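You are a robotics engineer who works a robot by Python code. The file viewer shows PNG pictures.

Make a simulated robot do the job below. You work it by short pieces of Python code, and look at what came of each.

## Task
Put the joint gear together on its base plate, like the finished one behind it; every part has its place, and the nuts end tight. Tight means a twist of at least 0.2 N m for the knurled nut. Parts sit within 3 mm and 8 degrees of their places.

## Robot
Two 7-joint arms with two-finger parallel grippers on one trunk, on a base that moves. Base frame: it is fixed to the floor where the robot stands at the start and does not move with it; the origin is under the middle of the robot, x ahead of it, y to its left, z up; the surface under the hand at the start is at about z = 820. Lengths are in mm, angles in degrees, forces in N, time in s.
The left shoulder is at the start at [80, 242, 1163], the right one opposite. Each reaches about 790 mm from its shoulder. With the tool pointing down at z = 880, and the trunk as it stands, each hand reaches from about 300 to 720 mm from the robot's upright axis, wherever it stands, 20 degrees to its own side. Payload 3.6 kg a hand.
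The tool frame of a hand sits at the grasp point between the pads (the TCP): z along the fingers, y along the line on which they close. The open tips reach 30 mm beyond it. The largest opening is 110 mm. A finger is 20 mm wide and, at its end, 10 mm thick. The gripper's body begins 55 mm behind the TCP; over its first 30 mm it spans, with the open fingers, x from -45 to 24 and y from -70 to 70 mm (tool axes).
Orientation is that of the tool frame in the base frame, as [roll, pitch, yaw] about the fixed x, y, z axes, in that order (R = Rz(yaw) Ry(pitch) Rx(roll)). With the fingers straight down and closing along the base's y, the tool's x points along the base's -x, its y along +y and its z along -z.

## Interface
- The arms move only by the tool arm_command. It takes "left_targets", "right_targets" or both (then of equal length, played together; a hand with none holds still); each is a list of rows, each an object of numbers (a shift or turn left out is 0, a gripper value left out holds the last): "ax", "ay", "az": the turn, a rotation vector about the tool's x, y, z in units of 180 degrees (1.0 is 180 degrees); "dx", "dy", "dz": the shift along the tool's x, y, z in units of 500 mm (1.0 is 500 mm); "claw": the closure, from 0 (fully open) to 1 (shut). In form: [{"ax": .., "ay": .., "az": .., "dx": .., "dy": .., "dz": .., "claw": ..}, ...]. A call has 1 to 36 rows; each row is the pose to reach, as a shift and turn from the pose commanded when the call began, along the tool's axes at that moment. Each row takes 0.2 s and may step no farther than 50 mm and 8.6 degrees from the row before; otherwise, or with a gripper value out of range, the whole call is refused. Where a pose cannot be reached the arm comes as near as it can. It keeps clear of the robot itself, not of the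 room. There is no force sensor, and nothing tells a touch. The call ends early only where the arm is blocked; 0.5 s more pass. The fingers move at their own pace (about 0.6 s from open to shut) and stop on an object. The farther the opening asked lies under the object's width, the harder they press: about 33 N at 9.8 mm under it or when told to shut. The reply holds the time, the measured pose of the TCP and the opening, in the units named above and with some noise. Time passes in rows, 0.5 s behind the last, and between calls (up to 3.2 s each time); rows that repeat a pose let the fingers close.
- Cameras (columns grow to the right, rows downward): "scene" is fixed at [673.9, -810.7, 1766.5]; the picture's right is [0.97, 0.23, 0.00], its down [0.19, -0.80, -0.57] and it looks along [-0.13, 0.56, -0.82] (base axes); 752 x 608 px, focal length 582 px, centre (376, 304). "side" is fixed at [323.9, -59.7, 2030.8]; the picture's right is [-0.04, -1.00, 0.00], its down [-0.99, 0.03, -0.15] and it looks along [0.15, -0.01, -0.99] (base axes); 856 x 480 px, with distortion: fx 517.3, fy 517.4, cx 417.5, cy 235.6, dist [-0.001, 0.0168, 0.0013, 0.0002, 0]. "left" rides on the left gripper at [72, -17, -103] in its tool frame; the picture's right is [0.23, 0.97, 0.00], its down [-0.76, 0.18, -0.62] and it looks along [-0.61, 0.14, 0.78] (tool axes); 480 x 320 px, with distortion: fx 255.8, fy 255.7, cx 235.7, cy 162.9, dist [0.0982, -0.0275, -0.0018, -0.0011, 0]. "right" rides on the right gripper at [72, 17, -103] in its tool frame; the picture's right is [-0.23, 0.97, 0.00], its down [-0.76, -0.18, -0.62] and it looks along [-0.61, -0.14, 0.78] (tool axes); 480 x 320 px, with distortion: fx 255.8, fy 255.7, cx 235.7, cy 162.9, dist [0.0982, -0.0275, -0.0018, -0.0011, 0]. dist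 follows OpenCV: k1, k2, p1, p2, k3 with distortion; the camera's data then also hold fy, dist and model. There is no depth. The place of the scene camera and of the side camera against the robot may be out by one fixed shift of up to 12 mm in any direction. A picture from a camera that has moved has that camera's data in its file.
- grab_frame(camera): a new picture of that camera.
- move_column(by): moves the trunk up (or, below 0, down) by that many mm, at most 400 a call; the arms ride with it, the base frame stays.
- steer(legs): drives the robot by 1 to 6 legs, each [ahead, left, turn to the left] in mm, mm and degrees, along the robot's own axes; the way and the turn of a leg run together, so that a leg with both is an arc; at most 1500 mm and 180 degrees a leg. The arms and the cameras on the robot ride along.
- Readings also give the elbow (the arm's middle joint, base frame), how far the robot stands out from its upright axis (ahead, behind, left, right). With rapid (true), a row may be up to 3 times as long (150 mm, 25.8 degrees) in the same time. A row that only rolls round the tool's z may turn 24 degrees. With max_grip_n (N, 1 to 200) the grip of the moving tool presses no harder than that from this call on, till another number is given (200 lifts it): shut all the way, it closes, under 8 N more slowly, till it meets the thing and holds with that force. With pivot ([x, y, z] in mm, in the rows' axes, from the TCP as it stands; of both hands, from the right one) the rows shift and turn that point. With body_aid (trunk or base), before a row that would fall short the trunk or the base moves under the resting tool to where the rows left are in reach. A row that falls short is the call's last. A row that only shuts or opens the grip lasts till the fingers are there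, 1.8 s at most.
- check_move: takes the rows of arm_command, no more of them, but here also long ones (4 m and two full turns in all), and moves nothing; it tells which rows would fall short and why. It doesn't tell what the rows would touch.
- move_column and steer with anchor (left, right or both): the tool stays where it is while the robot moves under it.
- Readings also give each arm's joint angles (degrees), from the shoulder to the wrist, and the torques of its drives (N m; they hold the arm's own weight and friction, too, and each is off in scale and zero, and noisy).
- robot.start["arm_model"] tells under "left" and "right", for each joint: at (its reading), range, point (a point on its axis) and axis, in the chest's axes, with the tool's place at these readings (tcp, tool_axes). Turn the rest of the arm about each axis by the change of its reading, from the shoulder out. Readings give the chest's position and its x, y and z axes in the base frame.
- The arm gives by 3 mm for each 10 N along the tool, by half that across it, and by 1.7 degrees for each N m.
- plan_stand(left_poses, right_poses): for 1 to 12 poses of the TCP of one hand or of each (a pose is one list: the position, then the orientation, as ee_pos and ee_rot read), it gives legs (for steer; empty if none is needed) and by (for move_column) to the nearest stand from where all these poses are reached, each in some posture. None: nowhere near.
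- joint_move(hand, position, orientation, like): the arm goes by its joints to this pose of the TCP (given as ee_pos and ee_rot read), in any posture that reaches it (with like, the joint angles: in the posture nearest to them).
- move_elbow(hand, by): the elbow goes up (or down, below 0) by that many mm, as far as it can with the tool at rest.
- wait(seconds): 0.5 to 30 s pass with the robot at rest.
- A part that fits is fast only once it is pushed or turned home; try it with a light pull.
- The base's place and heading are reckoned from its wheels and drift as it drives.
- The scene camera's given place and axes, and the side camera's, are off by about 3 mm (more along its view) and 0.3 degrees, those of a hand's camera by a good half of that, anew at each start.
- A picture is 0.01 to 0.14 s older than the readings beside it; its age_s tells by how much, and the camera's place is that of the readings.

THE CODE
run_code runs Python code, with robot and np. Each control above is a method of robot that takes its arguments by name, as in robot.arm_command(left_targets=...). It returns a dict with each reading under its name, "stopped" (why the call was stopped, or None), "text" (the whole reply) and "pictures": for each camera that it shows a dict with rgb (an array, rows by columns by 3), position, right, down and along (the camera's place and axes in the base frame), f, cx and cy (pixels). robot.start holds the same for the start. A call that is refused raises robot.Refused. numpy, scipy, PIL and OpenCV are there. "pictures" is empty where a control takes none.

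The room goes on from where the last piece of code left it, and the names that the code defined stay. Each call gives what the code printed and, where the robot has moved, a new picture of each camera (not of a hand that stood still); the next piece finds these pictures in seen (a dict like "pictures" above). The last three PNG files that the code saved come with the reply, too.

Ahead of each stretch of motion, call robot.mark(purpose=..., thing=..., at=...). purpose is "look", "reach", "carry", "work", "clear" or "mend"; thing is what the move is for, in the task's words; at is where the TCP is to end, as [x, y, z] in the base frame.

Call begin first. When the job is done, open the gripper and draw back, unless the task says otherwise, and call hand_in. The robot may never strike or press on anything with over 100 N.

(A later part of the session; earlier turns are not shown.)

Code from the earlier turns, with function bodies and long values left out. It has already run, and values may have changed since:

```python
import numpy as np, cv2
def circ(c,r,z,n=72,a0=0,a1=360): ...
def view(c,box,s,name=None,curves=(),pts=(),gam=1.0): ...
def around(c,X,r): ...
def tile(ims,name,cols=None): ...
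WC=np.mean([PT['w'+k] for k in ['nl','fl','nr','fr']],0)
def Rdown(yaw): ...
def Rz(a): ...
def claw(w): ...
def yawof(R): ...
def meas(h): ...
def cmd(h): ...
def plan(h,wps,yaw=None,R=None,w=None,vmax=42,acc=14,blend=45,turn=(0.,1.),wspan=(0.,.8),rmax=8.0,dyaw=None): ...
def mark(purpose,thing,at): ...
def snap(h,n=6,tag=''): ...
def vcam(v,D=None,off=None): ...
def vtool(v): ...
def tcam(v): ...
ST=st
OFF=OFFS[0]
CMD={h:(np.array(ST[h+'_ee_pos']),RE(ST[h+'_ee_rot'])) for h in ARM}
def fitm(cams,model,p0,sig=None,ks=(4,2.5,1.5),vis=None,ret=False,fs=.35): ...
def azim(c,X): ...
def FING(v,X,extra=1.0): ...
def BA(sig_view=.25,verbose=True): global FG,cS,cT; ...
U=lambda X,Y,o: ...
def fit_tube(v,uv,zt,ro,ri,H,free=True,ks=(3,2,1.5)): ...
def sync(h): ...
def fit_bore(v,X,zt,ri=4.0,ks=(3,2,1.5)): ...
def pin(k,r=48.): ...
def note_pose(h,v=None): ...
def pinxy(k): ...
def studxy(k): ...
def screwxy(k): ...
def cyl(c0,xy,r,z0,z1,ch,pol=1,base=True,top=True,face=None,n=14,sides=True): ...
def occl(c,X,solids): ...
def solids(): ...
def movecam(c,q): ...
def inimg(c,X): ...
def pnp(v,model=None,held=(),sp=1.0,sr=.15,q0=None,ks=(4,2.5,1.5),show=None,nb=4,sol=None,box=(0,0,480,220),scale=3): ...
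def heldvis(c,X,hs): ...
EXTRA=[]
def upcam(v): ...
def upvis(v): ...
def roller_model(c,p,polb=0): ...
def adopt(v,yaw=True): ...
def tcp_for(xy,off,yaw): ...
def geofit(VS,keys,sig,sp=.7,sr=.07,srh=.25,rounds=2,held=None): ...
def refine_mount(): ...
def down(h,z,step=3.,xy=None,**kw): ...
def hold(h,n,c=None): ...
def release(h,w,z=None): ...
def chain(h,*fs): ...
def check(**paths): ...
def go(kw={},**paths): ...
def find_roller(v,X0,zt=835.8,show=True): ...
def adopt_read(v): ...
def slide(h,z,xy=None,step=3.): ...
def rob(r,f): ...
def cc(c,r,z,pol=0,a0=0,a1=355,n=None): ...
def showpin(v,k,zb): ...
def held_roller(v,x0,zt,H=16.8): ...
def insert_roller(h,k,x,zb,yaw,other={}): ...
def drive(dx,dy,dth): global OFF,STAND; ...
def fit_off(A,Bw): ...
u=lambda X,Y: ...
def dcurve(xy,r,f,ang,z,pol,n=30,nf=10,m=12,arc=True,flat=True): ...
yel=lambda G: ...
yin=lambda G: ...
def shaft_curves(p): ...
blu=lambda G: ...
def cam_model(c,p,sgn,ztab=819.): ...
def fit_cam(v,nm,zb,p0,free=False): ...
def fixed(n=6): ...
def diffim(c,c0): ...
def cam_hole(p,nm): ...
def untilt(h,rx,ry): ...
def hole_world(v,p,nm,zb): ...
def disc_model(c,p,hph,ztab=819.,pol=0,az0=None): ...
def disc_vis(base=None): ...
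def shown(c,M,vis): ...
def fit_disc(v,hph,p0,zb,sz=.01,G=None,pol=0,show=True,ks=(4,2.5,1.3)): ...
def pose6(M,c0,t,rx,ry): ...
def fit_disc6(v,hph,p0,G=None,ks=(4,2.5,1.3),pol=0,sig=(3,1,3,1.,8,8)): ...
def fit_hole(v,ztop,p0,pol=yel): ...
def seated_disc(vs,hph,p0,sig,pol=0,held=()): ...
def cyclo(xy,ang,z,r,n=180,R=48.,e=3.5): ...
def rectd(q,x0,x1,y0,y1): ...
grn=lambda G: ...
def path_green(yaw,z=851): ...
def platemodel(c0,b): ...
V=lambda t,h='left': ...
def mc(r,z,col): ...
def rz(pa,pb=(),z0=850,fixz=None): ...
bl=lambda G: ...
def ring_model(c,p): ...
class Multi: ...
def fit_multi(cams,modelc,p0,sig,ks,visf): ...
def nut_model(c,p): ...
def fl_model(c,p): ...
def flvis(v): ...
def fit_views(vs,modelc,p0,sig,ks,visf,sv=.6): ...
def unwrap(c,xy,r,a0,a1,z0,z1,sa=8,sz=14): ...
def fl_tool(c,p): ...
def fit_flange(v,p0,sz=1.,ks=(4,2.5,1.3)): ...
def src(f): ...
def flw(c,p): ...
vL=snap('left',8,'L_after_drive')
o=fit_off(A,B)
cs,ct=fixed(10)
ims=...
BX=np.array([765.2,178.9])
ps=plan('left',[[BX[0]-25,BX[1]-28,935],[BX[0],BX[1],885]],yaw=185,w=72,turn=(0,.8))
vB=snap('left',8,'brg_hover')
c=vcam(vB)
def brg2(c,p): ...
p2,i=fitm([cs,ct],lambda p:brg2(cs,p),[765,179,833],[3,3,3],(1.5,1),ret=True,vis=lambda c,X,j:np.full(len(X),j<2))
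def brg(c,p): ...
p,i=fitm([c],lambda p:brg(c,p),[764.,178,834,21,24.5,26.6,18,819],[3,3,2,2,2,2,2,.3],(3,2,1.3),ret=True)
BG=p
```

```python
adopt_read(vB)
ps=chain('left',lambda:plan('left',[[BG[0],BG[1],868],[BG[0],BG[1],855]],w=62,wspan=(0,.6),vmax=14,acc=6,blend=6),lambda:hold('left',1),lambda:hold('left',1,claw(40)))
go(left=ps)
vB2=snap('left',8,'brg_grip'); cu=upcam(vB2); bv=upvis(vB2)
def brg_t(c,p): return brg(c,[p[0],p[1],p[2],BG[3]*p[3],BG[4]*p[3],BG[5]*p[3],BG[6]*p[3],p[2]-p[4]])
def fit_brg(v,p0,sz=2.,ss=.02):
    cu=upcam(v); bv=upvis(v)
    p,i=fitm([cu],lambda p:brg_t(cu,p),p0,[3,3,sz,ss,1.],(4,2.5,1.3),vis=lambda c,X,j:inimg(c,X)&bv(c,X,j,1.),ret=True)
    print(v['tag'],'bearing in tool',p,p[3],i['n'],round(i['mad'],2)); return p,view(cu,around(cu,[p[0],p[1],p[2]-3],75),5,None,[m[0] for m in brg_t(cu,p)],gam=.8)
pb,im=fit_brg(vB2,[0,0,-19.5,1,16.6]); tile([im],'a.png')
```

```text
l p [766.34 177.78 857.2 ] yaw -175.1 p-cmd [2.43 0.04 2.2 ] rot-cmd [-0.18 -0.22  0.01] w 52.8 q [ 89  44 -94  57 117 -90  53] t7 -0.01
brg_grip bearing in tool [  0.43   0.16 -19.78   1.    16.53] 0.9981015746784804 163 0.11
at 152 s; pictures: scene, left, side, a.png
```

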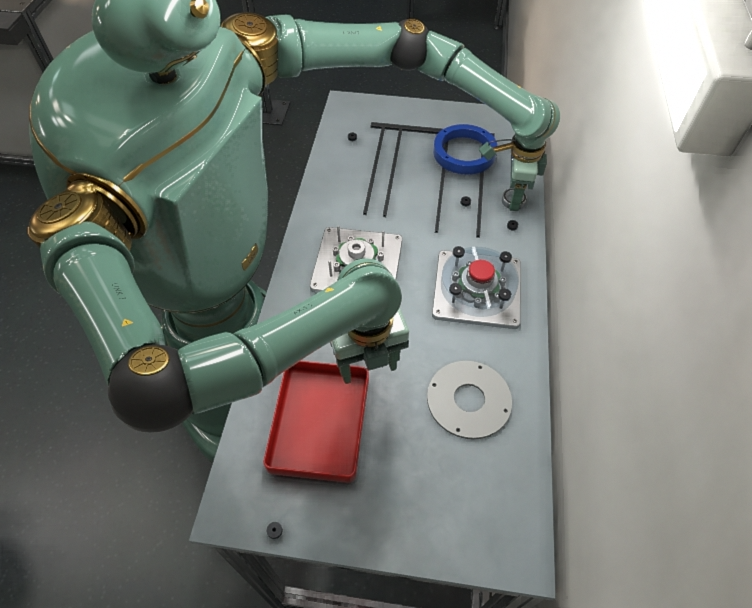

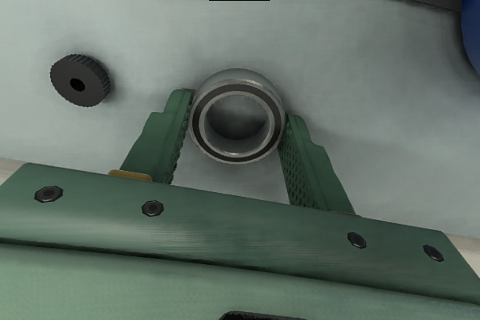

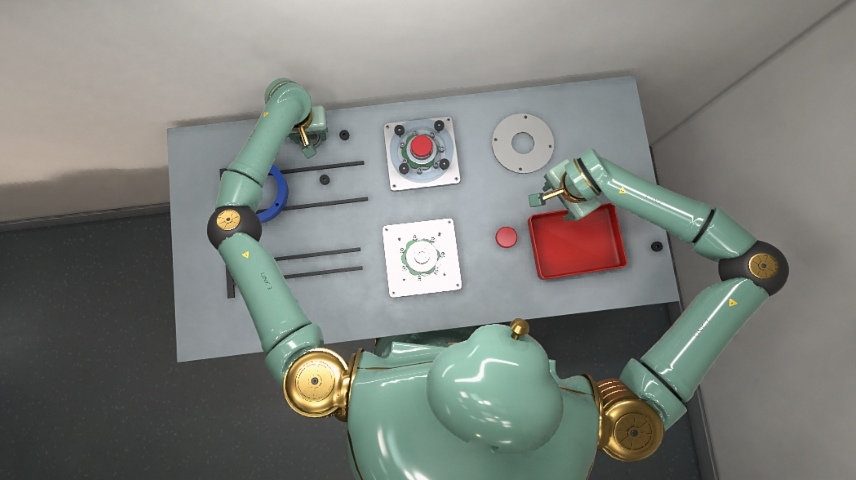

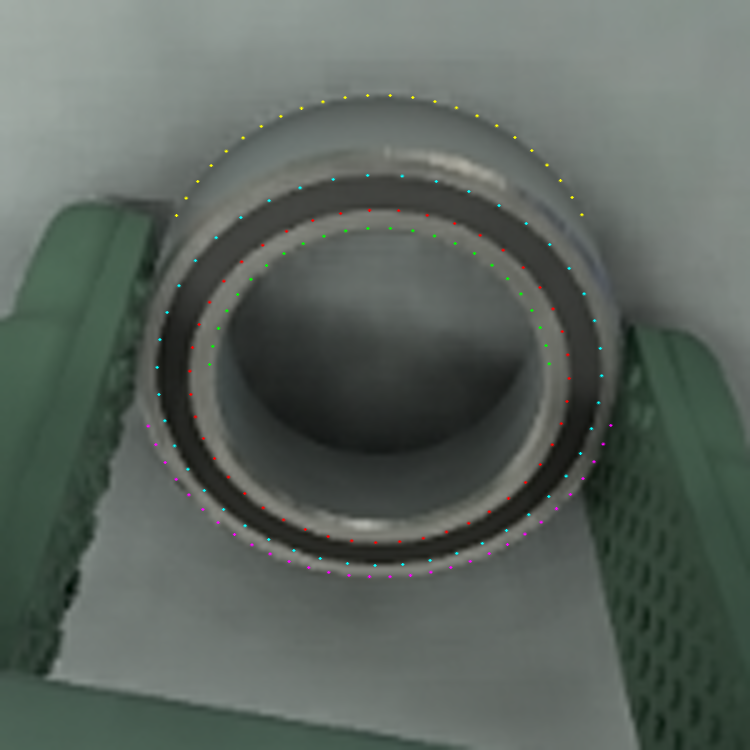

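```python
FC=np.array([465.3,-79.45])
yb=170.; tb=tcp_for(FC,pb[:2],yb)
mark('carry','bearing',[*tb,890.5])
p0,_=cmd('left')
ps=plan('left',[[p0[0],p0[1],925],[tb[0]+40,tb[1]+34,940],[tb[0],tb[1],930],[tb[0],tb[1],914]],yaw=yb,turn=(.15,.85),blend=35)
go(left=ps)
HB=[(pb[0],0,27,19.8,36.5)]
vL=snap('left',8,'brg_over'); c=pnp(vL,held=HB,sp=2,show='a.png',box=(100,0,400,220),scale=4)
print('seen-cmd',vL['tool'][0]-cmd('left')[0])
pb2,im=fit_brg(vL,pb); tile([im],'b.png')
```

```text
l p [469.69 -80.86 915.5 ] yaw 170.2 p-cmd [ 3.94 -1.5   1.5 ] rot-cmd [0.03 0.2  0.18] w 52.8 q [ 102   32 -105  131  111  -94  125] t7 0.08
pnp brg_over dcam [ 1.38 -0.21 -0.98 -0.05  0.16  0.02] b [-0.02 -0.03  0.07  0.13] n 355 mad 0.30 sd [0.27 0.35 0.2 ] TCP [469.19 -81.38 913.94] yaw 170.32 tilt [-0.36  0.06]
a.png origin 100 0 scale 4
seen-cmd [ 3.44 -2.02 -0.06]
brg_over bearing in tool [  0.52   0.19 -19.57   1.    17.2 ] 0.9968121166274502 128 0.1
at 155 s; pictures: scene, left, side, a.png, b.png
```

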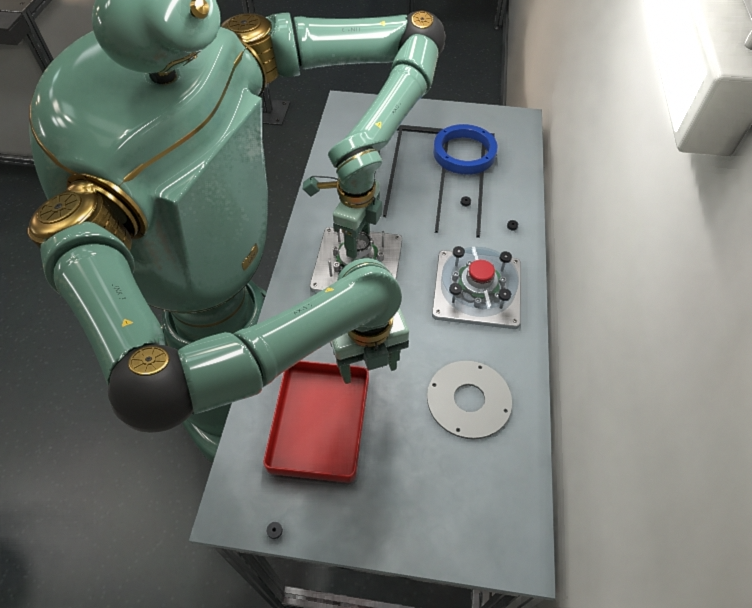

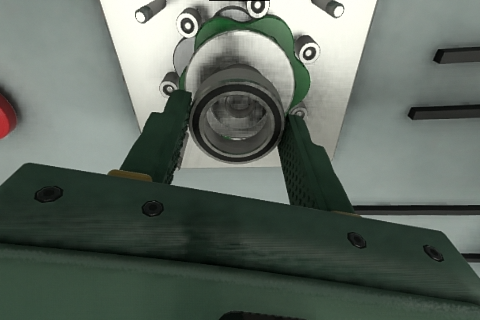

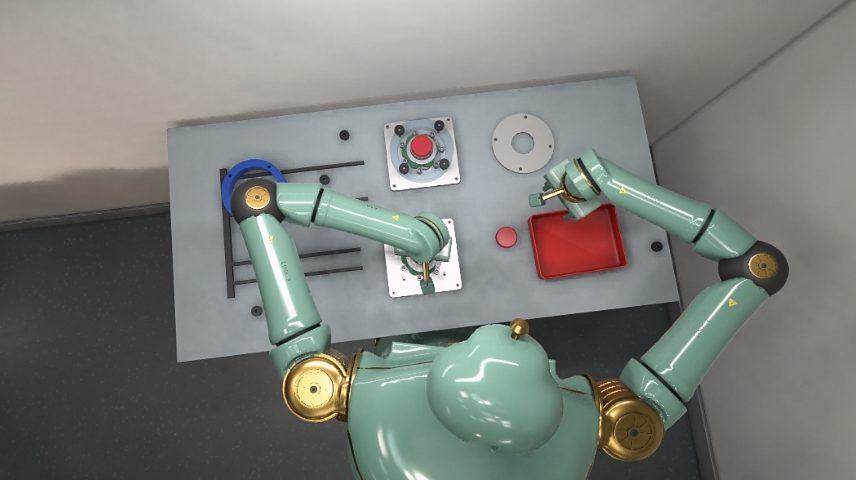

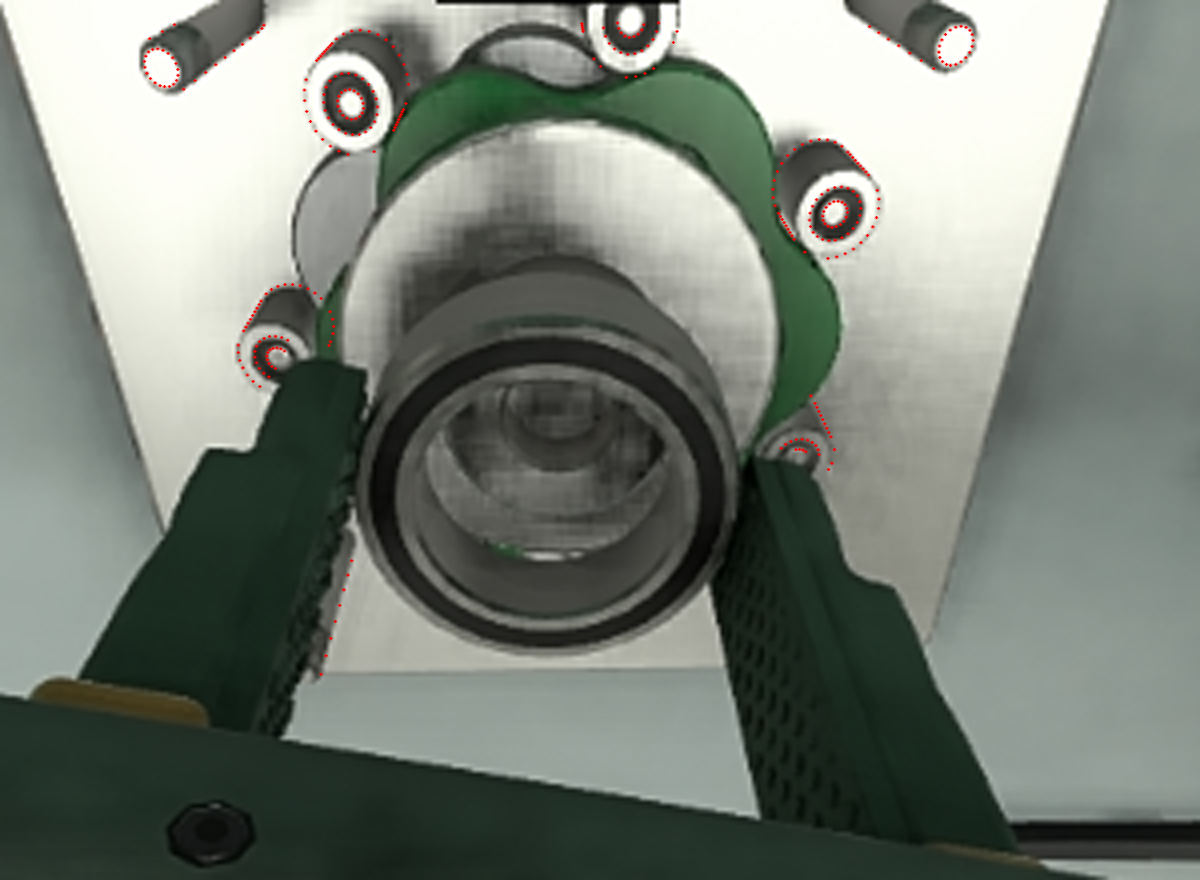

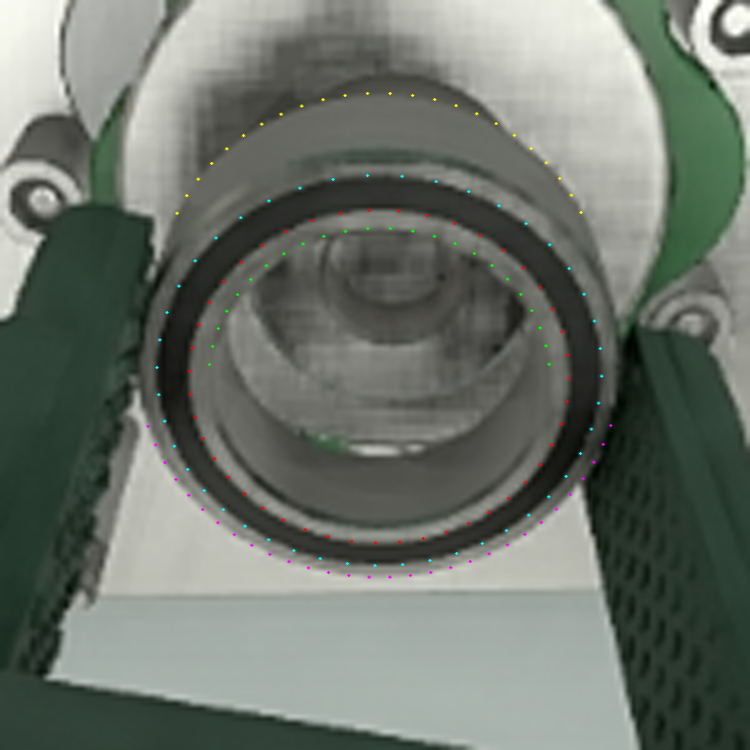

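```python
adopt(vL); untilt('left',0,.25)
tb=tcp_for(FC,[.48,.17],yb)
go(left=plan('left',[[*tb,911.0]],yaw=yb,vmax=3,acc=2))
vL=snap('left',8,'brg_over2'); c=pnp(vL,held=HB,sp=2,show='a.png',box=(100,0,400,220),scale=4)
print('seen-cmd',vL['tool'][0]-cmd('left')[0])
def flrel(v,p0=None):
    c=v['cam']; pt,Rt=v['tool']; hs=[(pt[:2],27,pt[2]-36.5,pt[2]-19.8)]
    m=lambda p:[cc(p[:2],35.58,p[2]-.4,-1,azim(c,p[:2])-80,azim(c,p[:2])+80,50)]
    p,i=fitm([c],m,[*FC,854.2],[2,2,.3],(3,2,1.3),vis=lambda c,X,j:inimg(c,X)&FING(v,X,2),ret=True); print('flange seen',p,p[:2]-WC[:2],i['n'],round(i['mad'],2)); return p
pfw=flrel(vL)
```

```text
adopt: seen-cmd [ 3.44 -2.02 -0.06] dyaw 0.32
 l p [465.98 -78.58 911.9 ] yaw 169.6 p-cmd [0.17 0.78 0.9 ] rot-cmd [ 0.14 -0.33 -0.42] w 52.8 q [ 102   33 -106  132  110  -94  126] t7 0.06
pnp brg_over2 dcam [ 2.47 -0.1   0.11 -0.06  0.09  0.13] b [-0.04 -0.04  0.12  0.17] n 385 mad 0.27 sd [0.26 0.32 0.17] TCP [464.71 -78.48 911.21] yaw 169.78 tilt [0.08 0.14]
a.png origin 100 0 scale 4
seen-cmd [-1.1   0.89  0.21]
flange seen [465.49 -79.47 854.25] [-0.26  0.03] 47 0.15
at 156 s; pictures: scene, left, side, a.png
```

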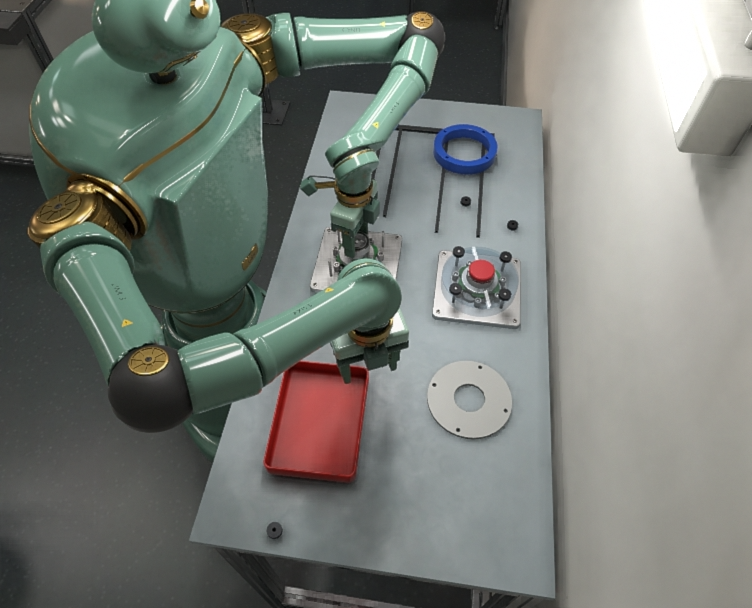

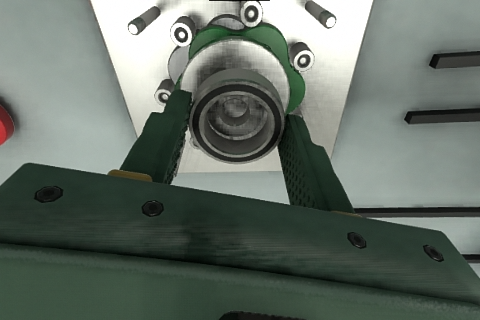

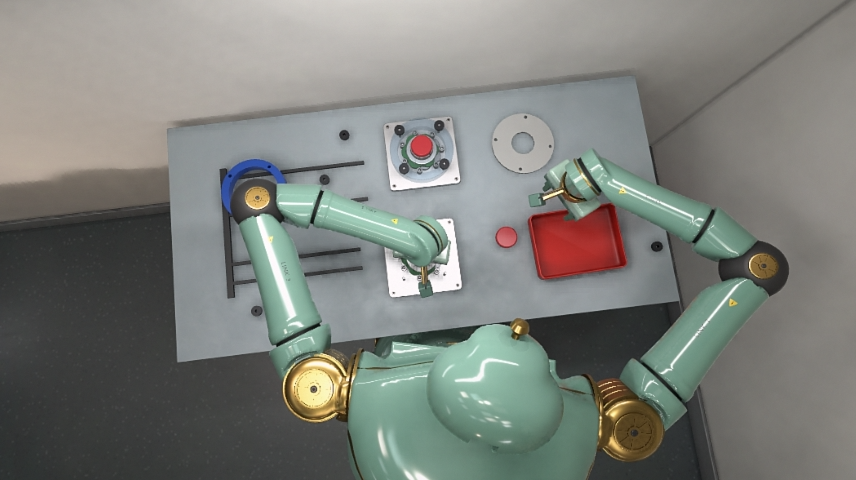

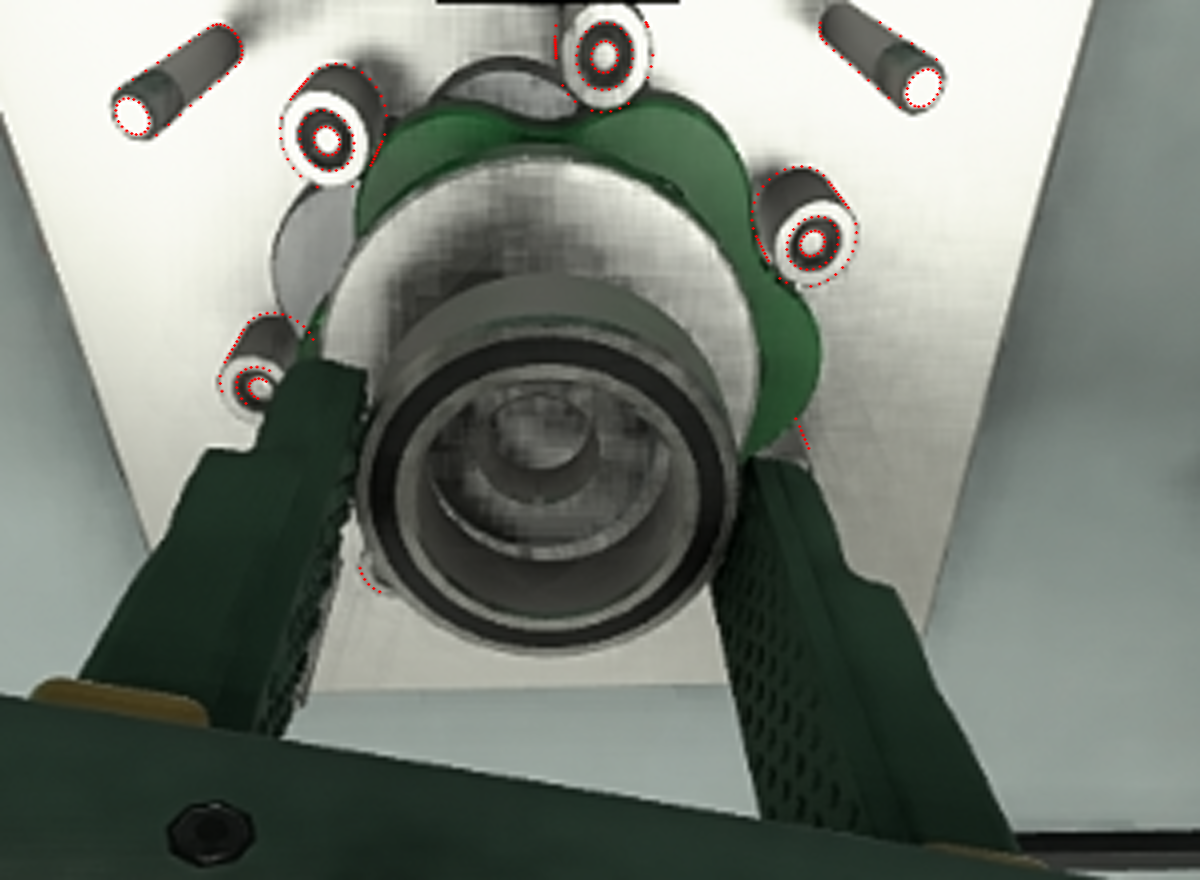

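```python
adopt(vL)
FC=np.array([465.42,-79.47]); tb=tcp_for(FC,[.48,.17],yb)
p0,R0=cmd('left'); t=p0[:2]+(tb-p0[:2])*.88
go(left=[(np.array([*t,z]),R0,None) for z in (910.8,909.8,908.4,906.5,904)])
vL=snap('left',8,'brg_in'); c=pnp(vL,held=HB,sp=2,show='a.png',box=(100,0,400,220),scale=4)
print('seen-cmd',vL['tool'][0]-cmd('left')[0],'off axis',vL['tool'][0][:2]-tb)
pfw=flrel(vL); pb2,im=fit_brg(vL,pb)
```

```text
adopt: seen-cmd [-1.1   0.89  0.21] dyaw -0.22
 l p [465.58 -79.68 905.9 ] yaw 169.7 p-cmd [-0.19 -0.41  1.9 ] rot-cmd [ 0.13 -0.43 -0.1 ] w 52.8 q [ 101   32 -106  131  108  -93  126] t7 0.1
pnp brg_in dcam [ 1.04 -1.33 -0.81 -0.04  0.13  0.08] b [-0.04 -0.03  0.14  0.17] n 385 mad 0.29 sd [0.23 0.31 0.16] TCP [465.83 -78.91 903.75] yaw 169.80 tilt [0.06 0.05]
a.png origin 100 0 scale 4
seen-cmd [ 0.06  0.37 -0.25] off axis [-0.09  0.47]
flange seen [466.96 -78.82 854.1 ] [1.22 0.69] 46 0.17
brg_in bearing in tool [  0.39   0.18 -19.73   0.99  17.14] 0.994510280741264 135 0.15
at 157 s; pictures: scene, left, side, a.png
```

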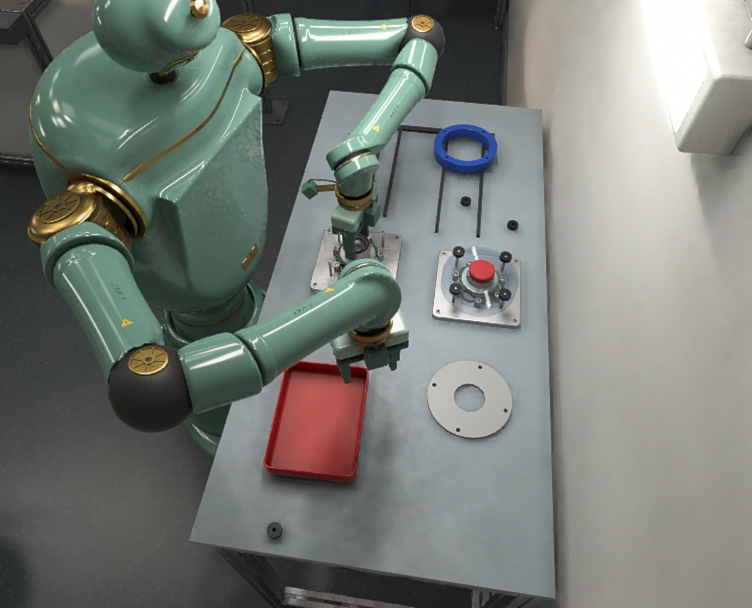

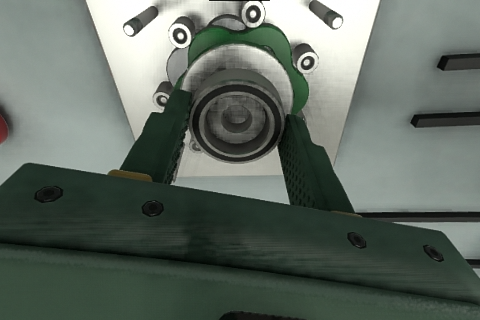

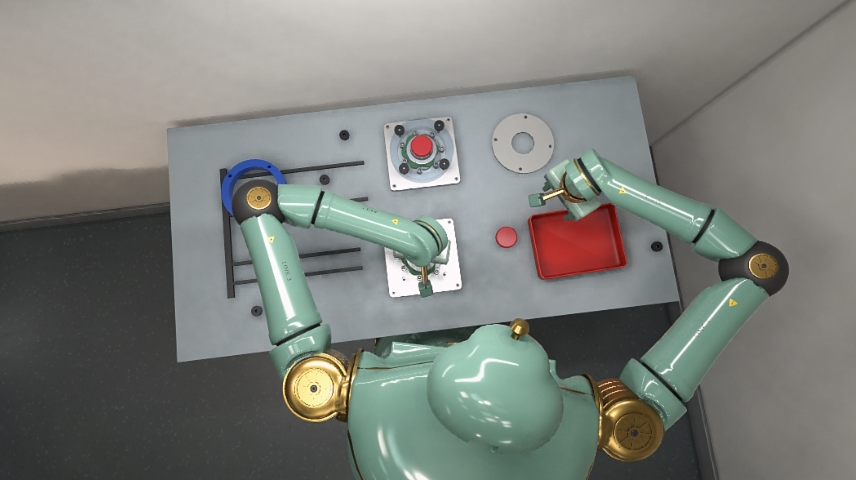

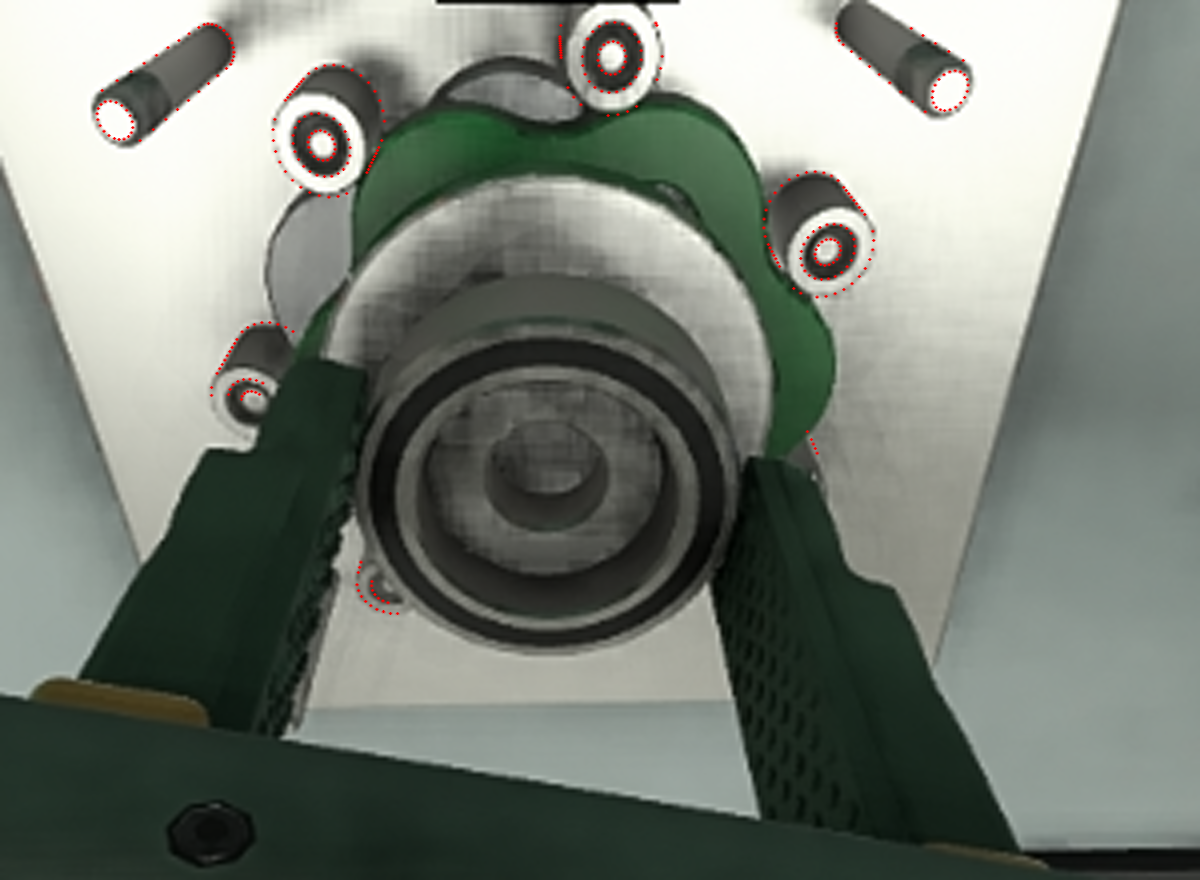

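```python
c=vL['cam']; pt,Rt=vL['tool']; bc=pt[:2]+(Rz(yawof(Rt))@[.43,.17,0])[:2]
def m(p):
    az=azim(c,p[:2]); return [cc(p[:2],9.33,p[2],1,az+60,az+300,40),cc(p[:2],17.75,p[2]-.6,-1,az+110,az+250,30)]
p,i=fitm([c],m,[466,-79,872.6],[2,2,.5],(3,2,1.3),ret=True); print(p,p[:2]-WC[:2],i['n'],i['mad'],'bearing centre',bc-WC[:2])
view(c,(175,30,300,175),8,'a.png',[x[0] for x in m(p)]+[circ(pfw[:2],35.58,pfw[2]-.4,90)],gam=.7)
```

```text
[466.88 -79.1  872.16] [1.14 0.4 ] 70 0.24948629040461082 bearing centre [-0.37  0.5 ]
a.png origin 175 30 scale 8
at 157 s; pictures: a.png
```

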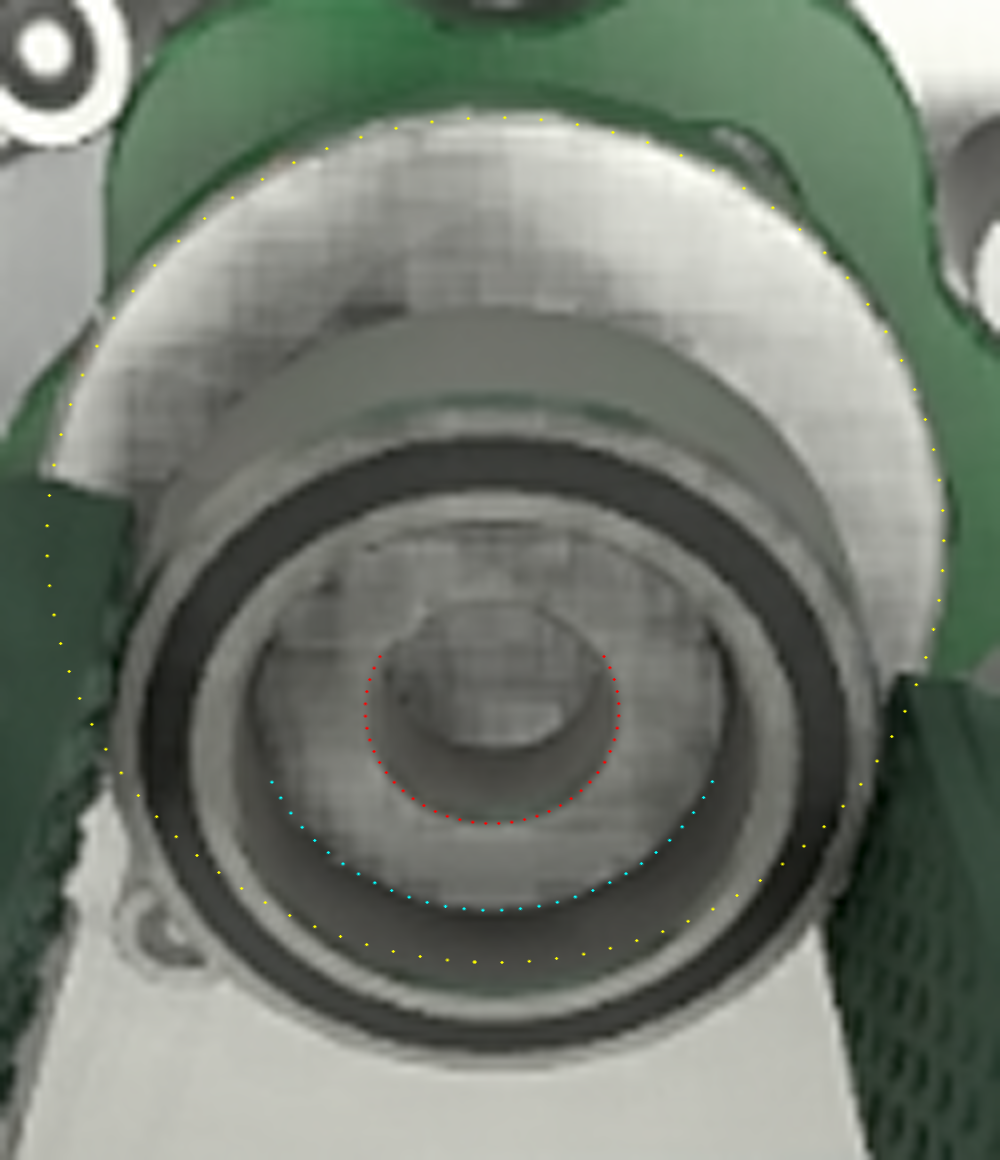

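```python
adopt(vL)
p0,R0=cmd('left'); t=p0[:2]+[-.7,-.4]
mark('work','bearing',[*t,890.8])
go(left=[(np.array([*t,z]),R0,None) for z in (902,899.5,897,894.5,892,889.5,887)])
vL=snap('left',8,'brg_press'); c=pnp(vL,held=HB,sp=2)
print('seen-cmd',vL['tool'][0]-cmd('left')[0])
pfw=flrel(vL); pb2,im=fit_brg(vL,pb)
p,i=fitm([c],m,[466,-79.4,872.4],[2,2,.5],(3,2,1.3),ret=True); print(p,p[:2]-WC[:2],i['n'],i['mad'])
view(c,(175,30,300,175),8,'a.png',[],gam=.7); print(ST['left_joint torques'])
```

```text
adopt: seen-cmd [ 0.06  0.37 -0.25] dyaw 0.02
 l p [464.98 -78.89 894.1 ] yaw 169.7 p-cmd [-0.15  0.42  7.1 ] rot-cmd [ 0.03 -0.41 -0.12] w 53.3 q [  99   32 -107  131  106  -93  126] t7 0.07
pnp brg_press dcam [ 1.71 -0.42 -1.24 -0.04  0.09  0.07] b [-0.03 -0.06  0.14  0.16] n 470 mad 0.29 sd [0.18 0.27 0.14] TCP [464.43 -79.32 892.8 ] yaw 169.80 tilt [ 0.13 -0.12]
seen-cmd [-0.7  -0.01  5.8 ]
flange seen [465.82 -78.95 854.14] [0.07 0.55] 43 0.21
brg_press bearing in tool [  0.39   0.14 -19.77   1.    16.46] 0.9985673137357001 155 0.12
[466.05 -79.21 871.89] [0.3  0.29] 70 0.2961564039112641
a.png origin 175 30 scale 8
[7.58, -1.79, 2.81, 0.78, -0.19, 0.24, 0.07]
at 159 s; pictures: scene, left, side, a.png
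```

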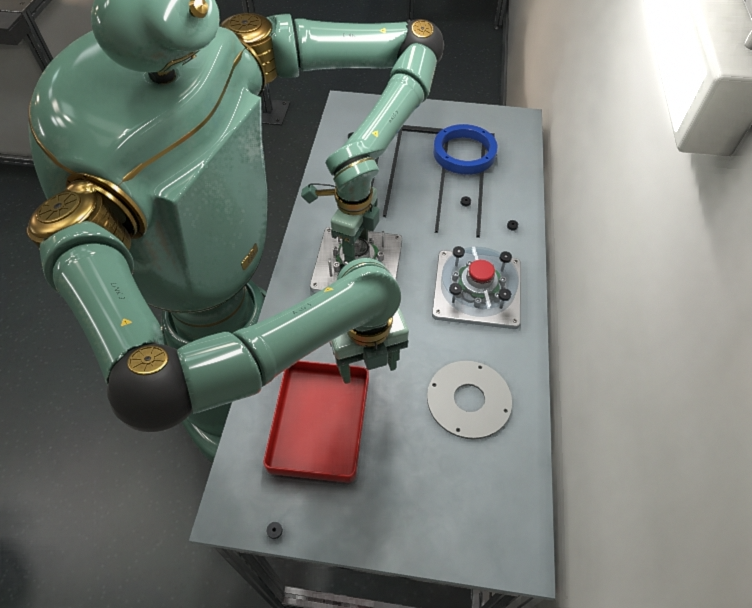

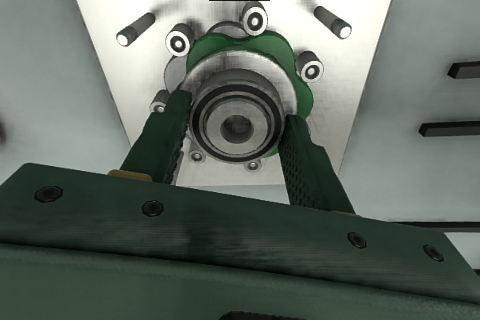

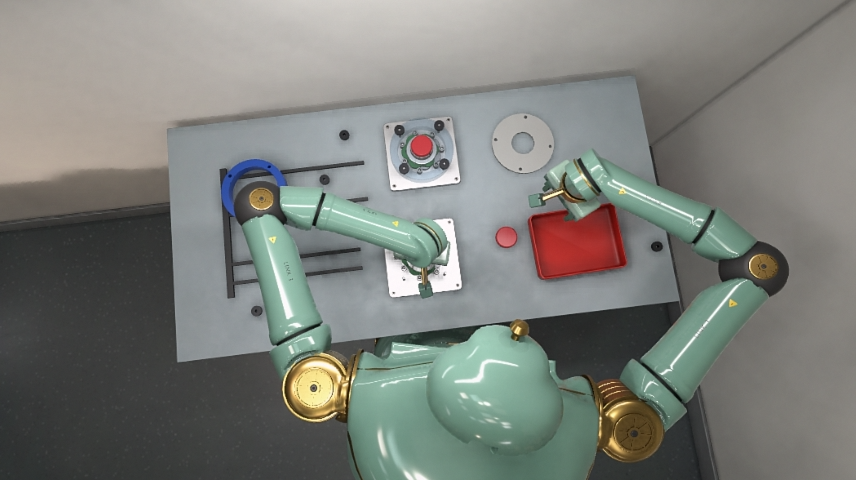

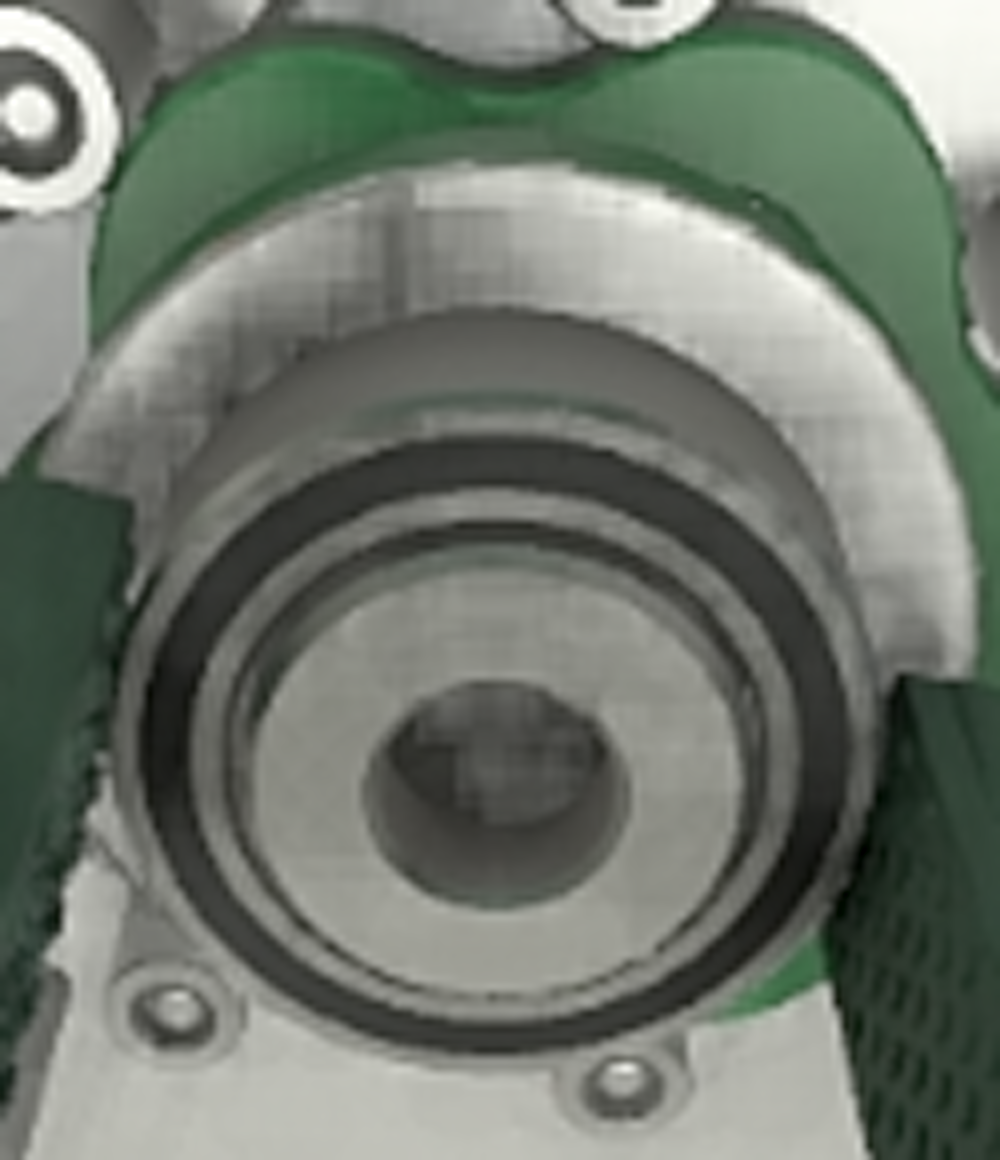

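```python
p0,R0=cmd('left'); t=p0[:2]+[.3,-.2]
go(left=[(np.array([*t,z]),R0,None) for z in (885,883,881,881)])
vL=snap('left',8,'brg_press2'); c=pnp(vL,held=HB,sp=2)
print('seen-cmd',vL['tool'][0]-cmd('left')[0])
pfw=flrel(vL); pb2,im=fit_brg(vL,pb)
p,i=fitm([c],m,[466,-79.4,872.4],[2,2,.5],(3,2,1.3),ret=True); print(p,p[:2]-WC[:2],i['n'],i['mad'])
view(c,(175,30,300,175),8,'a.png',[],gam=.7); print(ST['left_joint torques'])
```

```text
l p [463.98 -78.79 890.  ] yaw 170.0 p-cmd [-1.46  0.72  9.  ] rot-cmd [ 0.11 -0.53  0.18] w 53.1 q [  98   32 -107  130  105  -93  126] t7 -0.12
pnp brg_press2 dcam [ 2.36  0.28  0.81 -0.02  0.21  0.15] b [-0.02 -0.05  0.15  0.15] n 474 mad 0.28 sd [0.17 0.27 0.14] TCP [464.64 -79.49 888.77] yaw 170.13 tilt [0.29 0.06]
seen-cmd [-0.79  0.02  7.77]
flange seen [465.42 -79.37 854.29] [-0.32  0.14] 42 0.28
brg_press2 bearing in tool [ -0.63  -0.17 -17.97   1.02  16.63] 1.0158184789337277 150 0.1
[466.06 -79.2  871.9 ] [0.31 0.3 ] 70 0.2810238121110725
a.png origin 175 30 scale 8
[5.76, -1.86, 1.1, 0.09, -0.34, 0.29, -0.12]
at 160 s; pictures: scene, left, side, a.png
```

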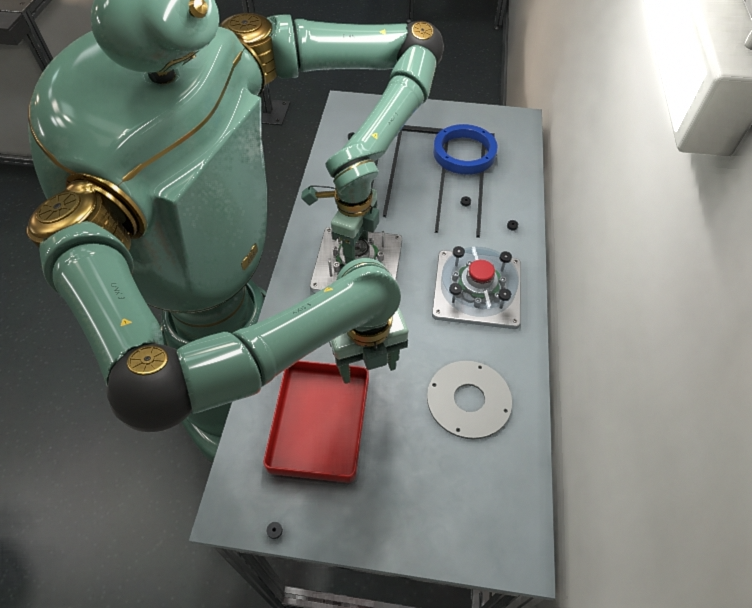

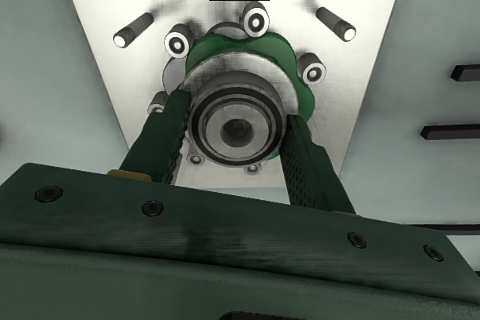

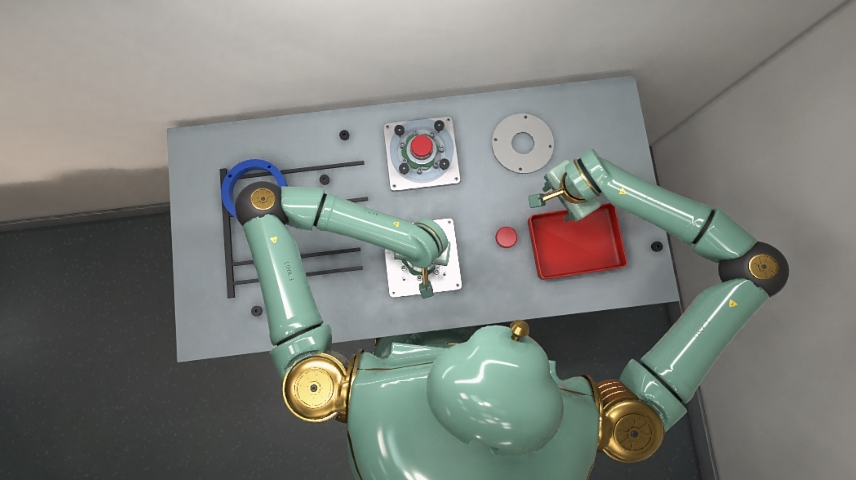

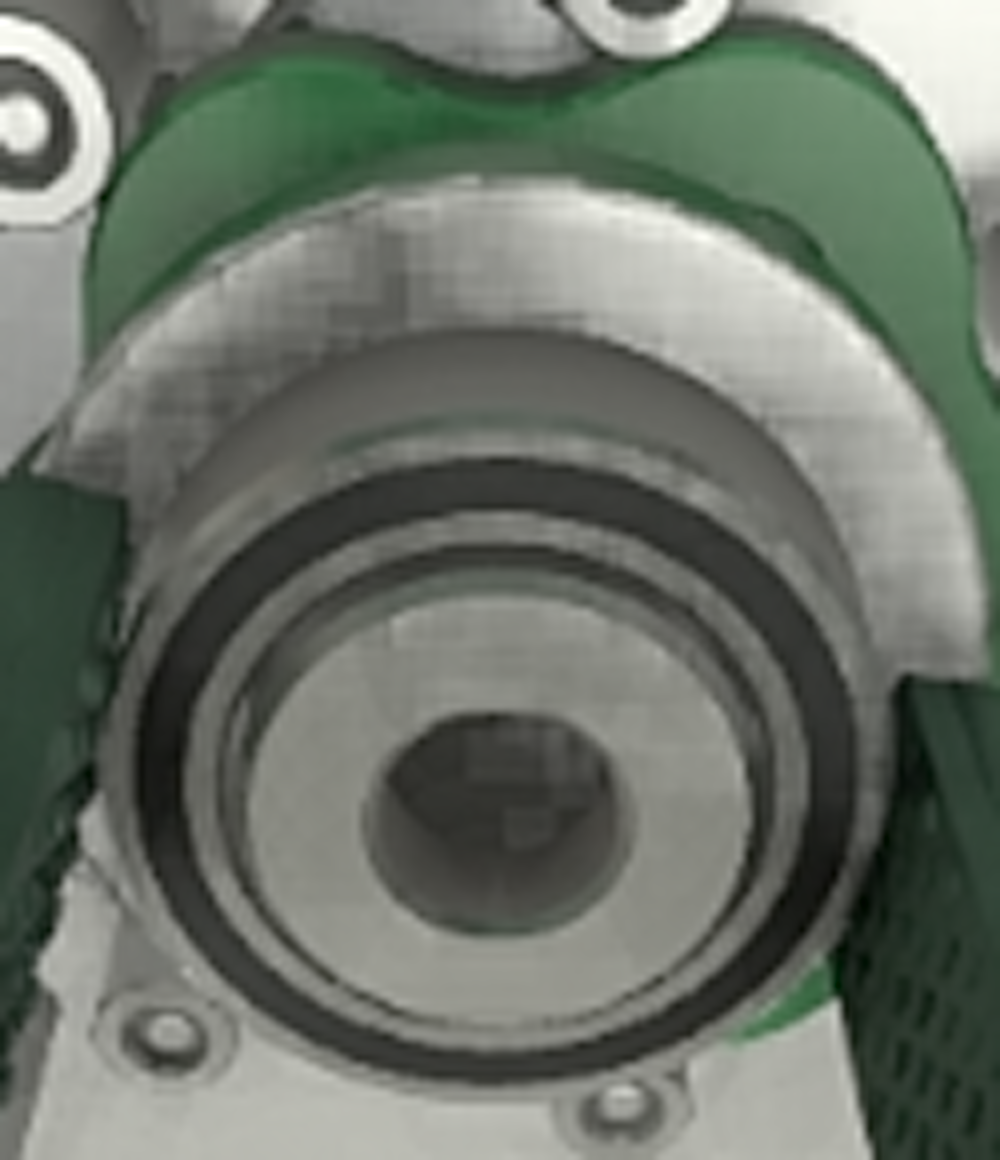

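```python
p0,R0=cmd('left'); pt=vL['tool'][0]
RC0=np.array([632.9,307.2])
mark('clear','bearing',[pt[0],pt[1],925])
a=np.array([p0[0]-.4,p0[1],889.2])
ps=chain('left',lambda:[(p0+(a-p0)*.55,R0,None),(a,R0,None)],lambda:release('left',66),lambda:plan('left',[[a[0],a[1],925]],vmax=20,acc=10))
go(left=ps)
vL=snap('left',8,'brg_done'); EXTRA[:]=[(WC[:2],35.6,847,854.5),(WC[:2],27,854,873)]
c=pnp(vL,sp=2)
def brg_w(c,p): return brg(c,[p[0],p[1],p[2],BG[3]*p[3],BG[4]*p[3],BG[5]*p[3],BG[6]*p[3],p[2]-p[4]])
def fit_brgw(vs,p0):
    cams=[v['cam'] for v in vs]; own=np.repeat(np.arange(len(vs)),5)
    p,i=fitm(cams,lambda p:sum([brg_w(c,p) for c in cams],[]),p0,[2,2,3,.03,1],(3,2,1.3),vis=lambda c,X,j:(cams[own[j]] is c)*inimg(c,X)*FING(vs[own[j]],X,1.5),ret=True)
    print('bearing',p,p[3],'off',p[:2]-WC[:2],'bottom',p[2]-p[4],i['n'],round(i['mad'],2)); return p
BW=fit_brgw([V('brg_press'),V('brg_press2'),vL],[465.3,-79.4,870.8,1.016,16.6])
view(c,(150,0,320,170),6,'a.png',[x[0] for x in brg_w(c,BW)],gam=.8)
```

```text
l p [464.39 -80.49 926.6 ] yaw 169.7 p-cmd [-0.65 -0.98  1.6 ] rot-cmd [ 0.14 -0.33 -0.12] w 66.2 q [ 104   32 -105  133  112  -94  126] t7 0.01
pnp brg_done dcam [ 1.55  0.63 -1.09 -0.02  0.09  0.13] b [-0.03 -0.05  0.1   0.1 ] n 565 mad 0.26 sd [0.24 0.32 0.19] TCP [464.12 -79.52 925.62] yaw 169.91 tilt [0.33 0.17]
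bearing [465.16 -79.43 871.22   1.01  16.51] 1.013909873852271 off [-0.59  0.07] bottom 854.713862209377 462 0.13
a.png origin 150 0 scale 6
at 162 s; pictures: scene, left, side, a.png
```

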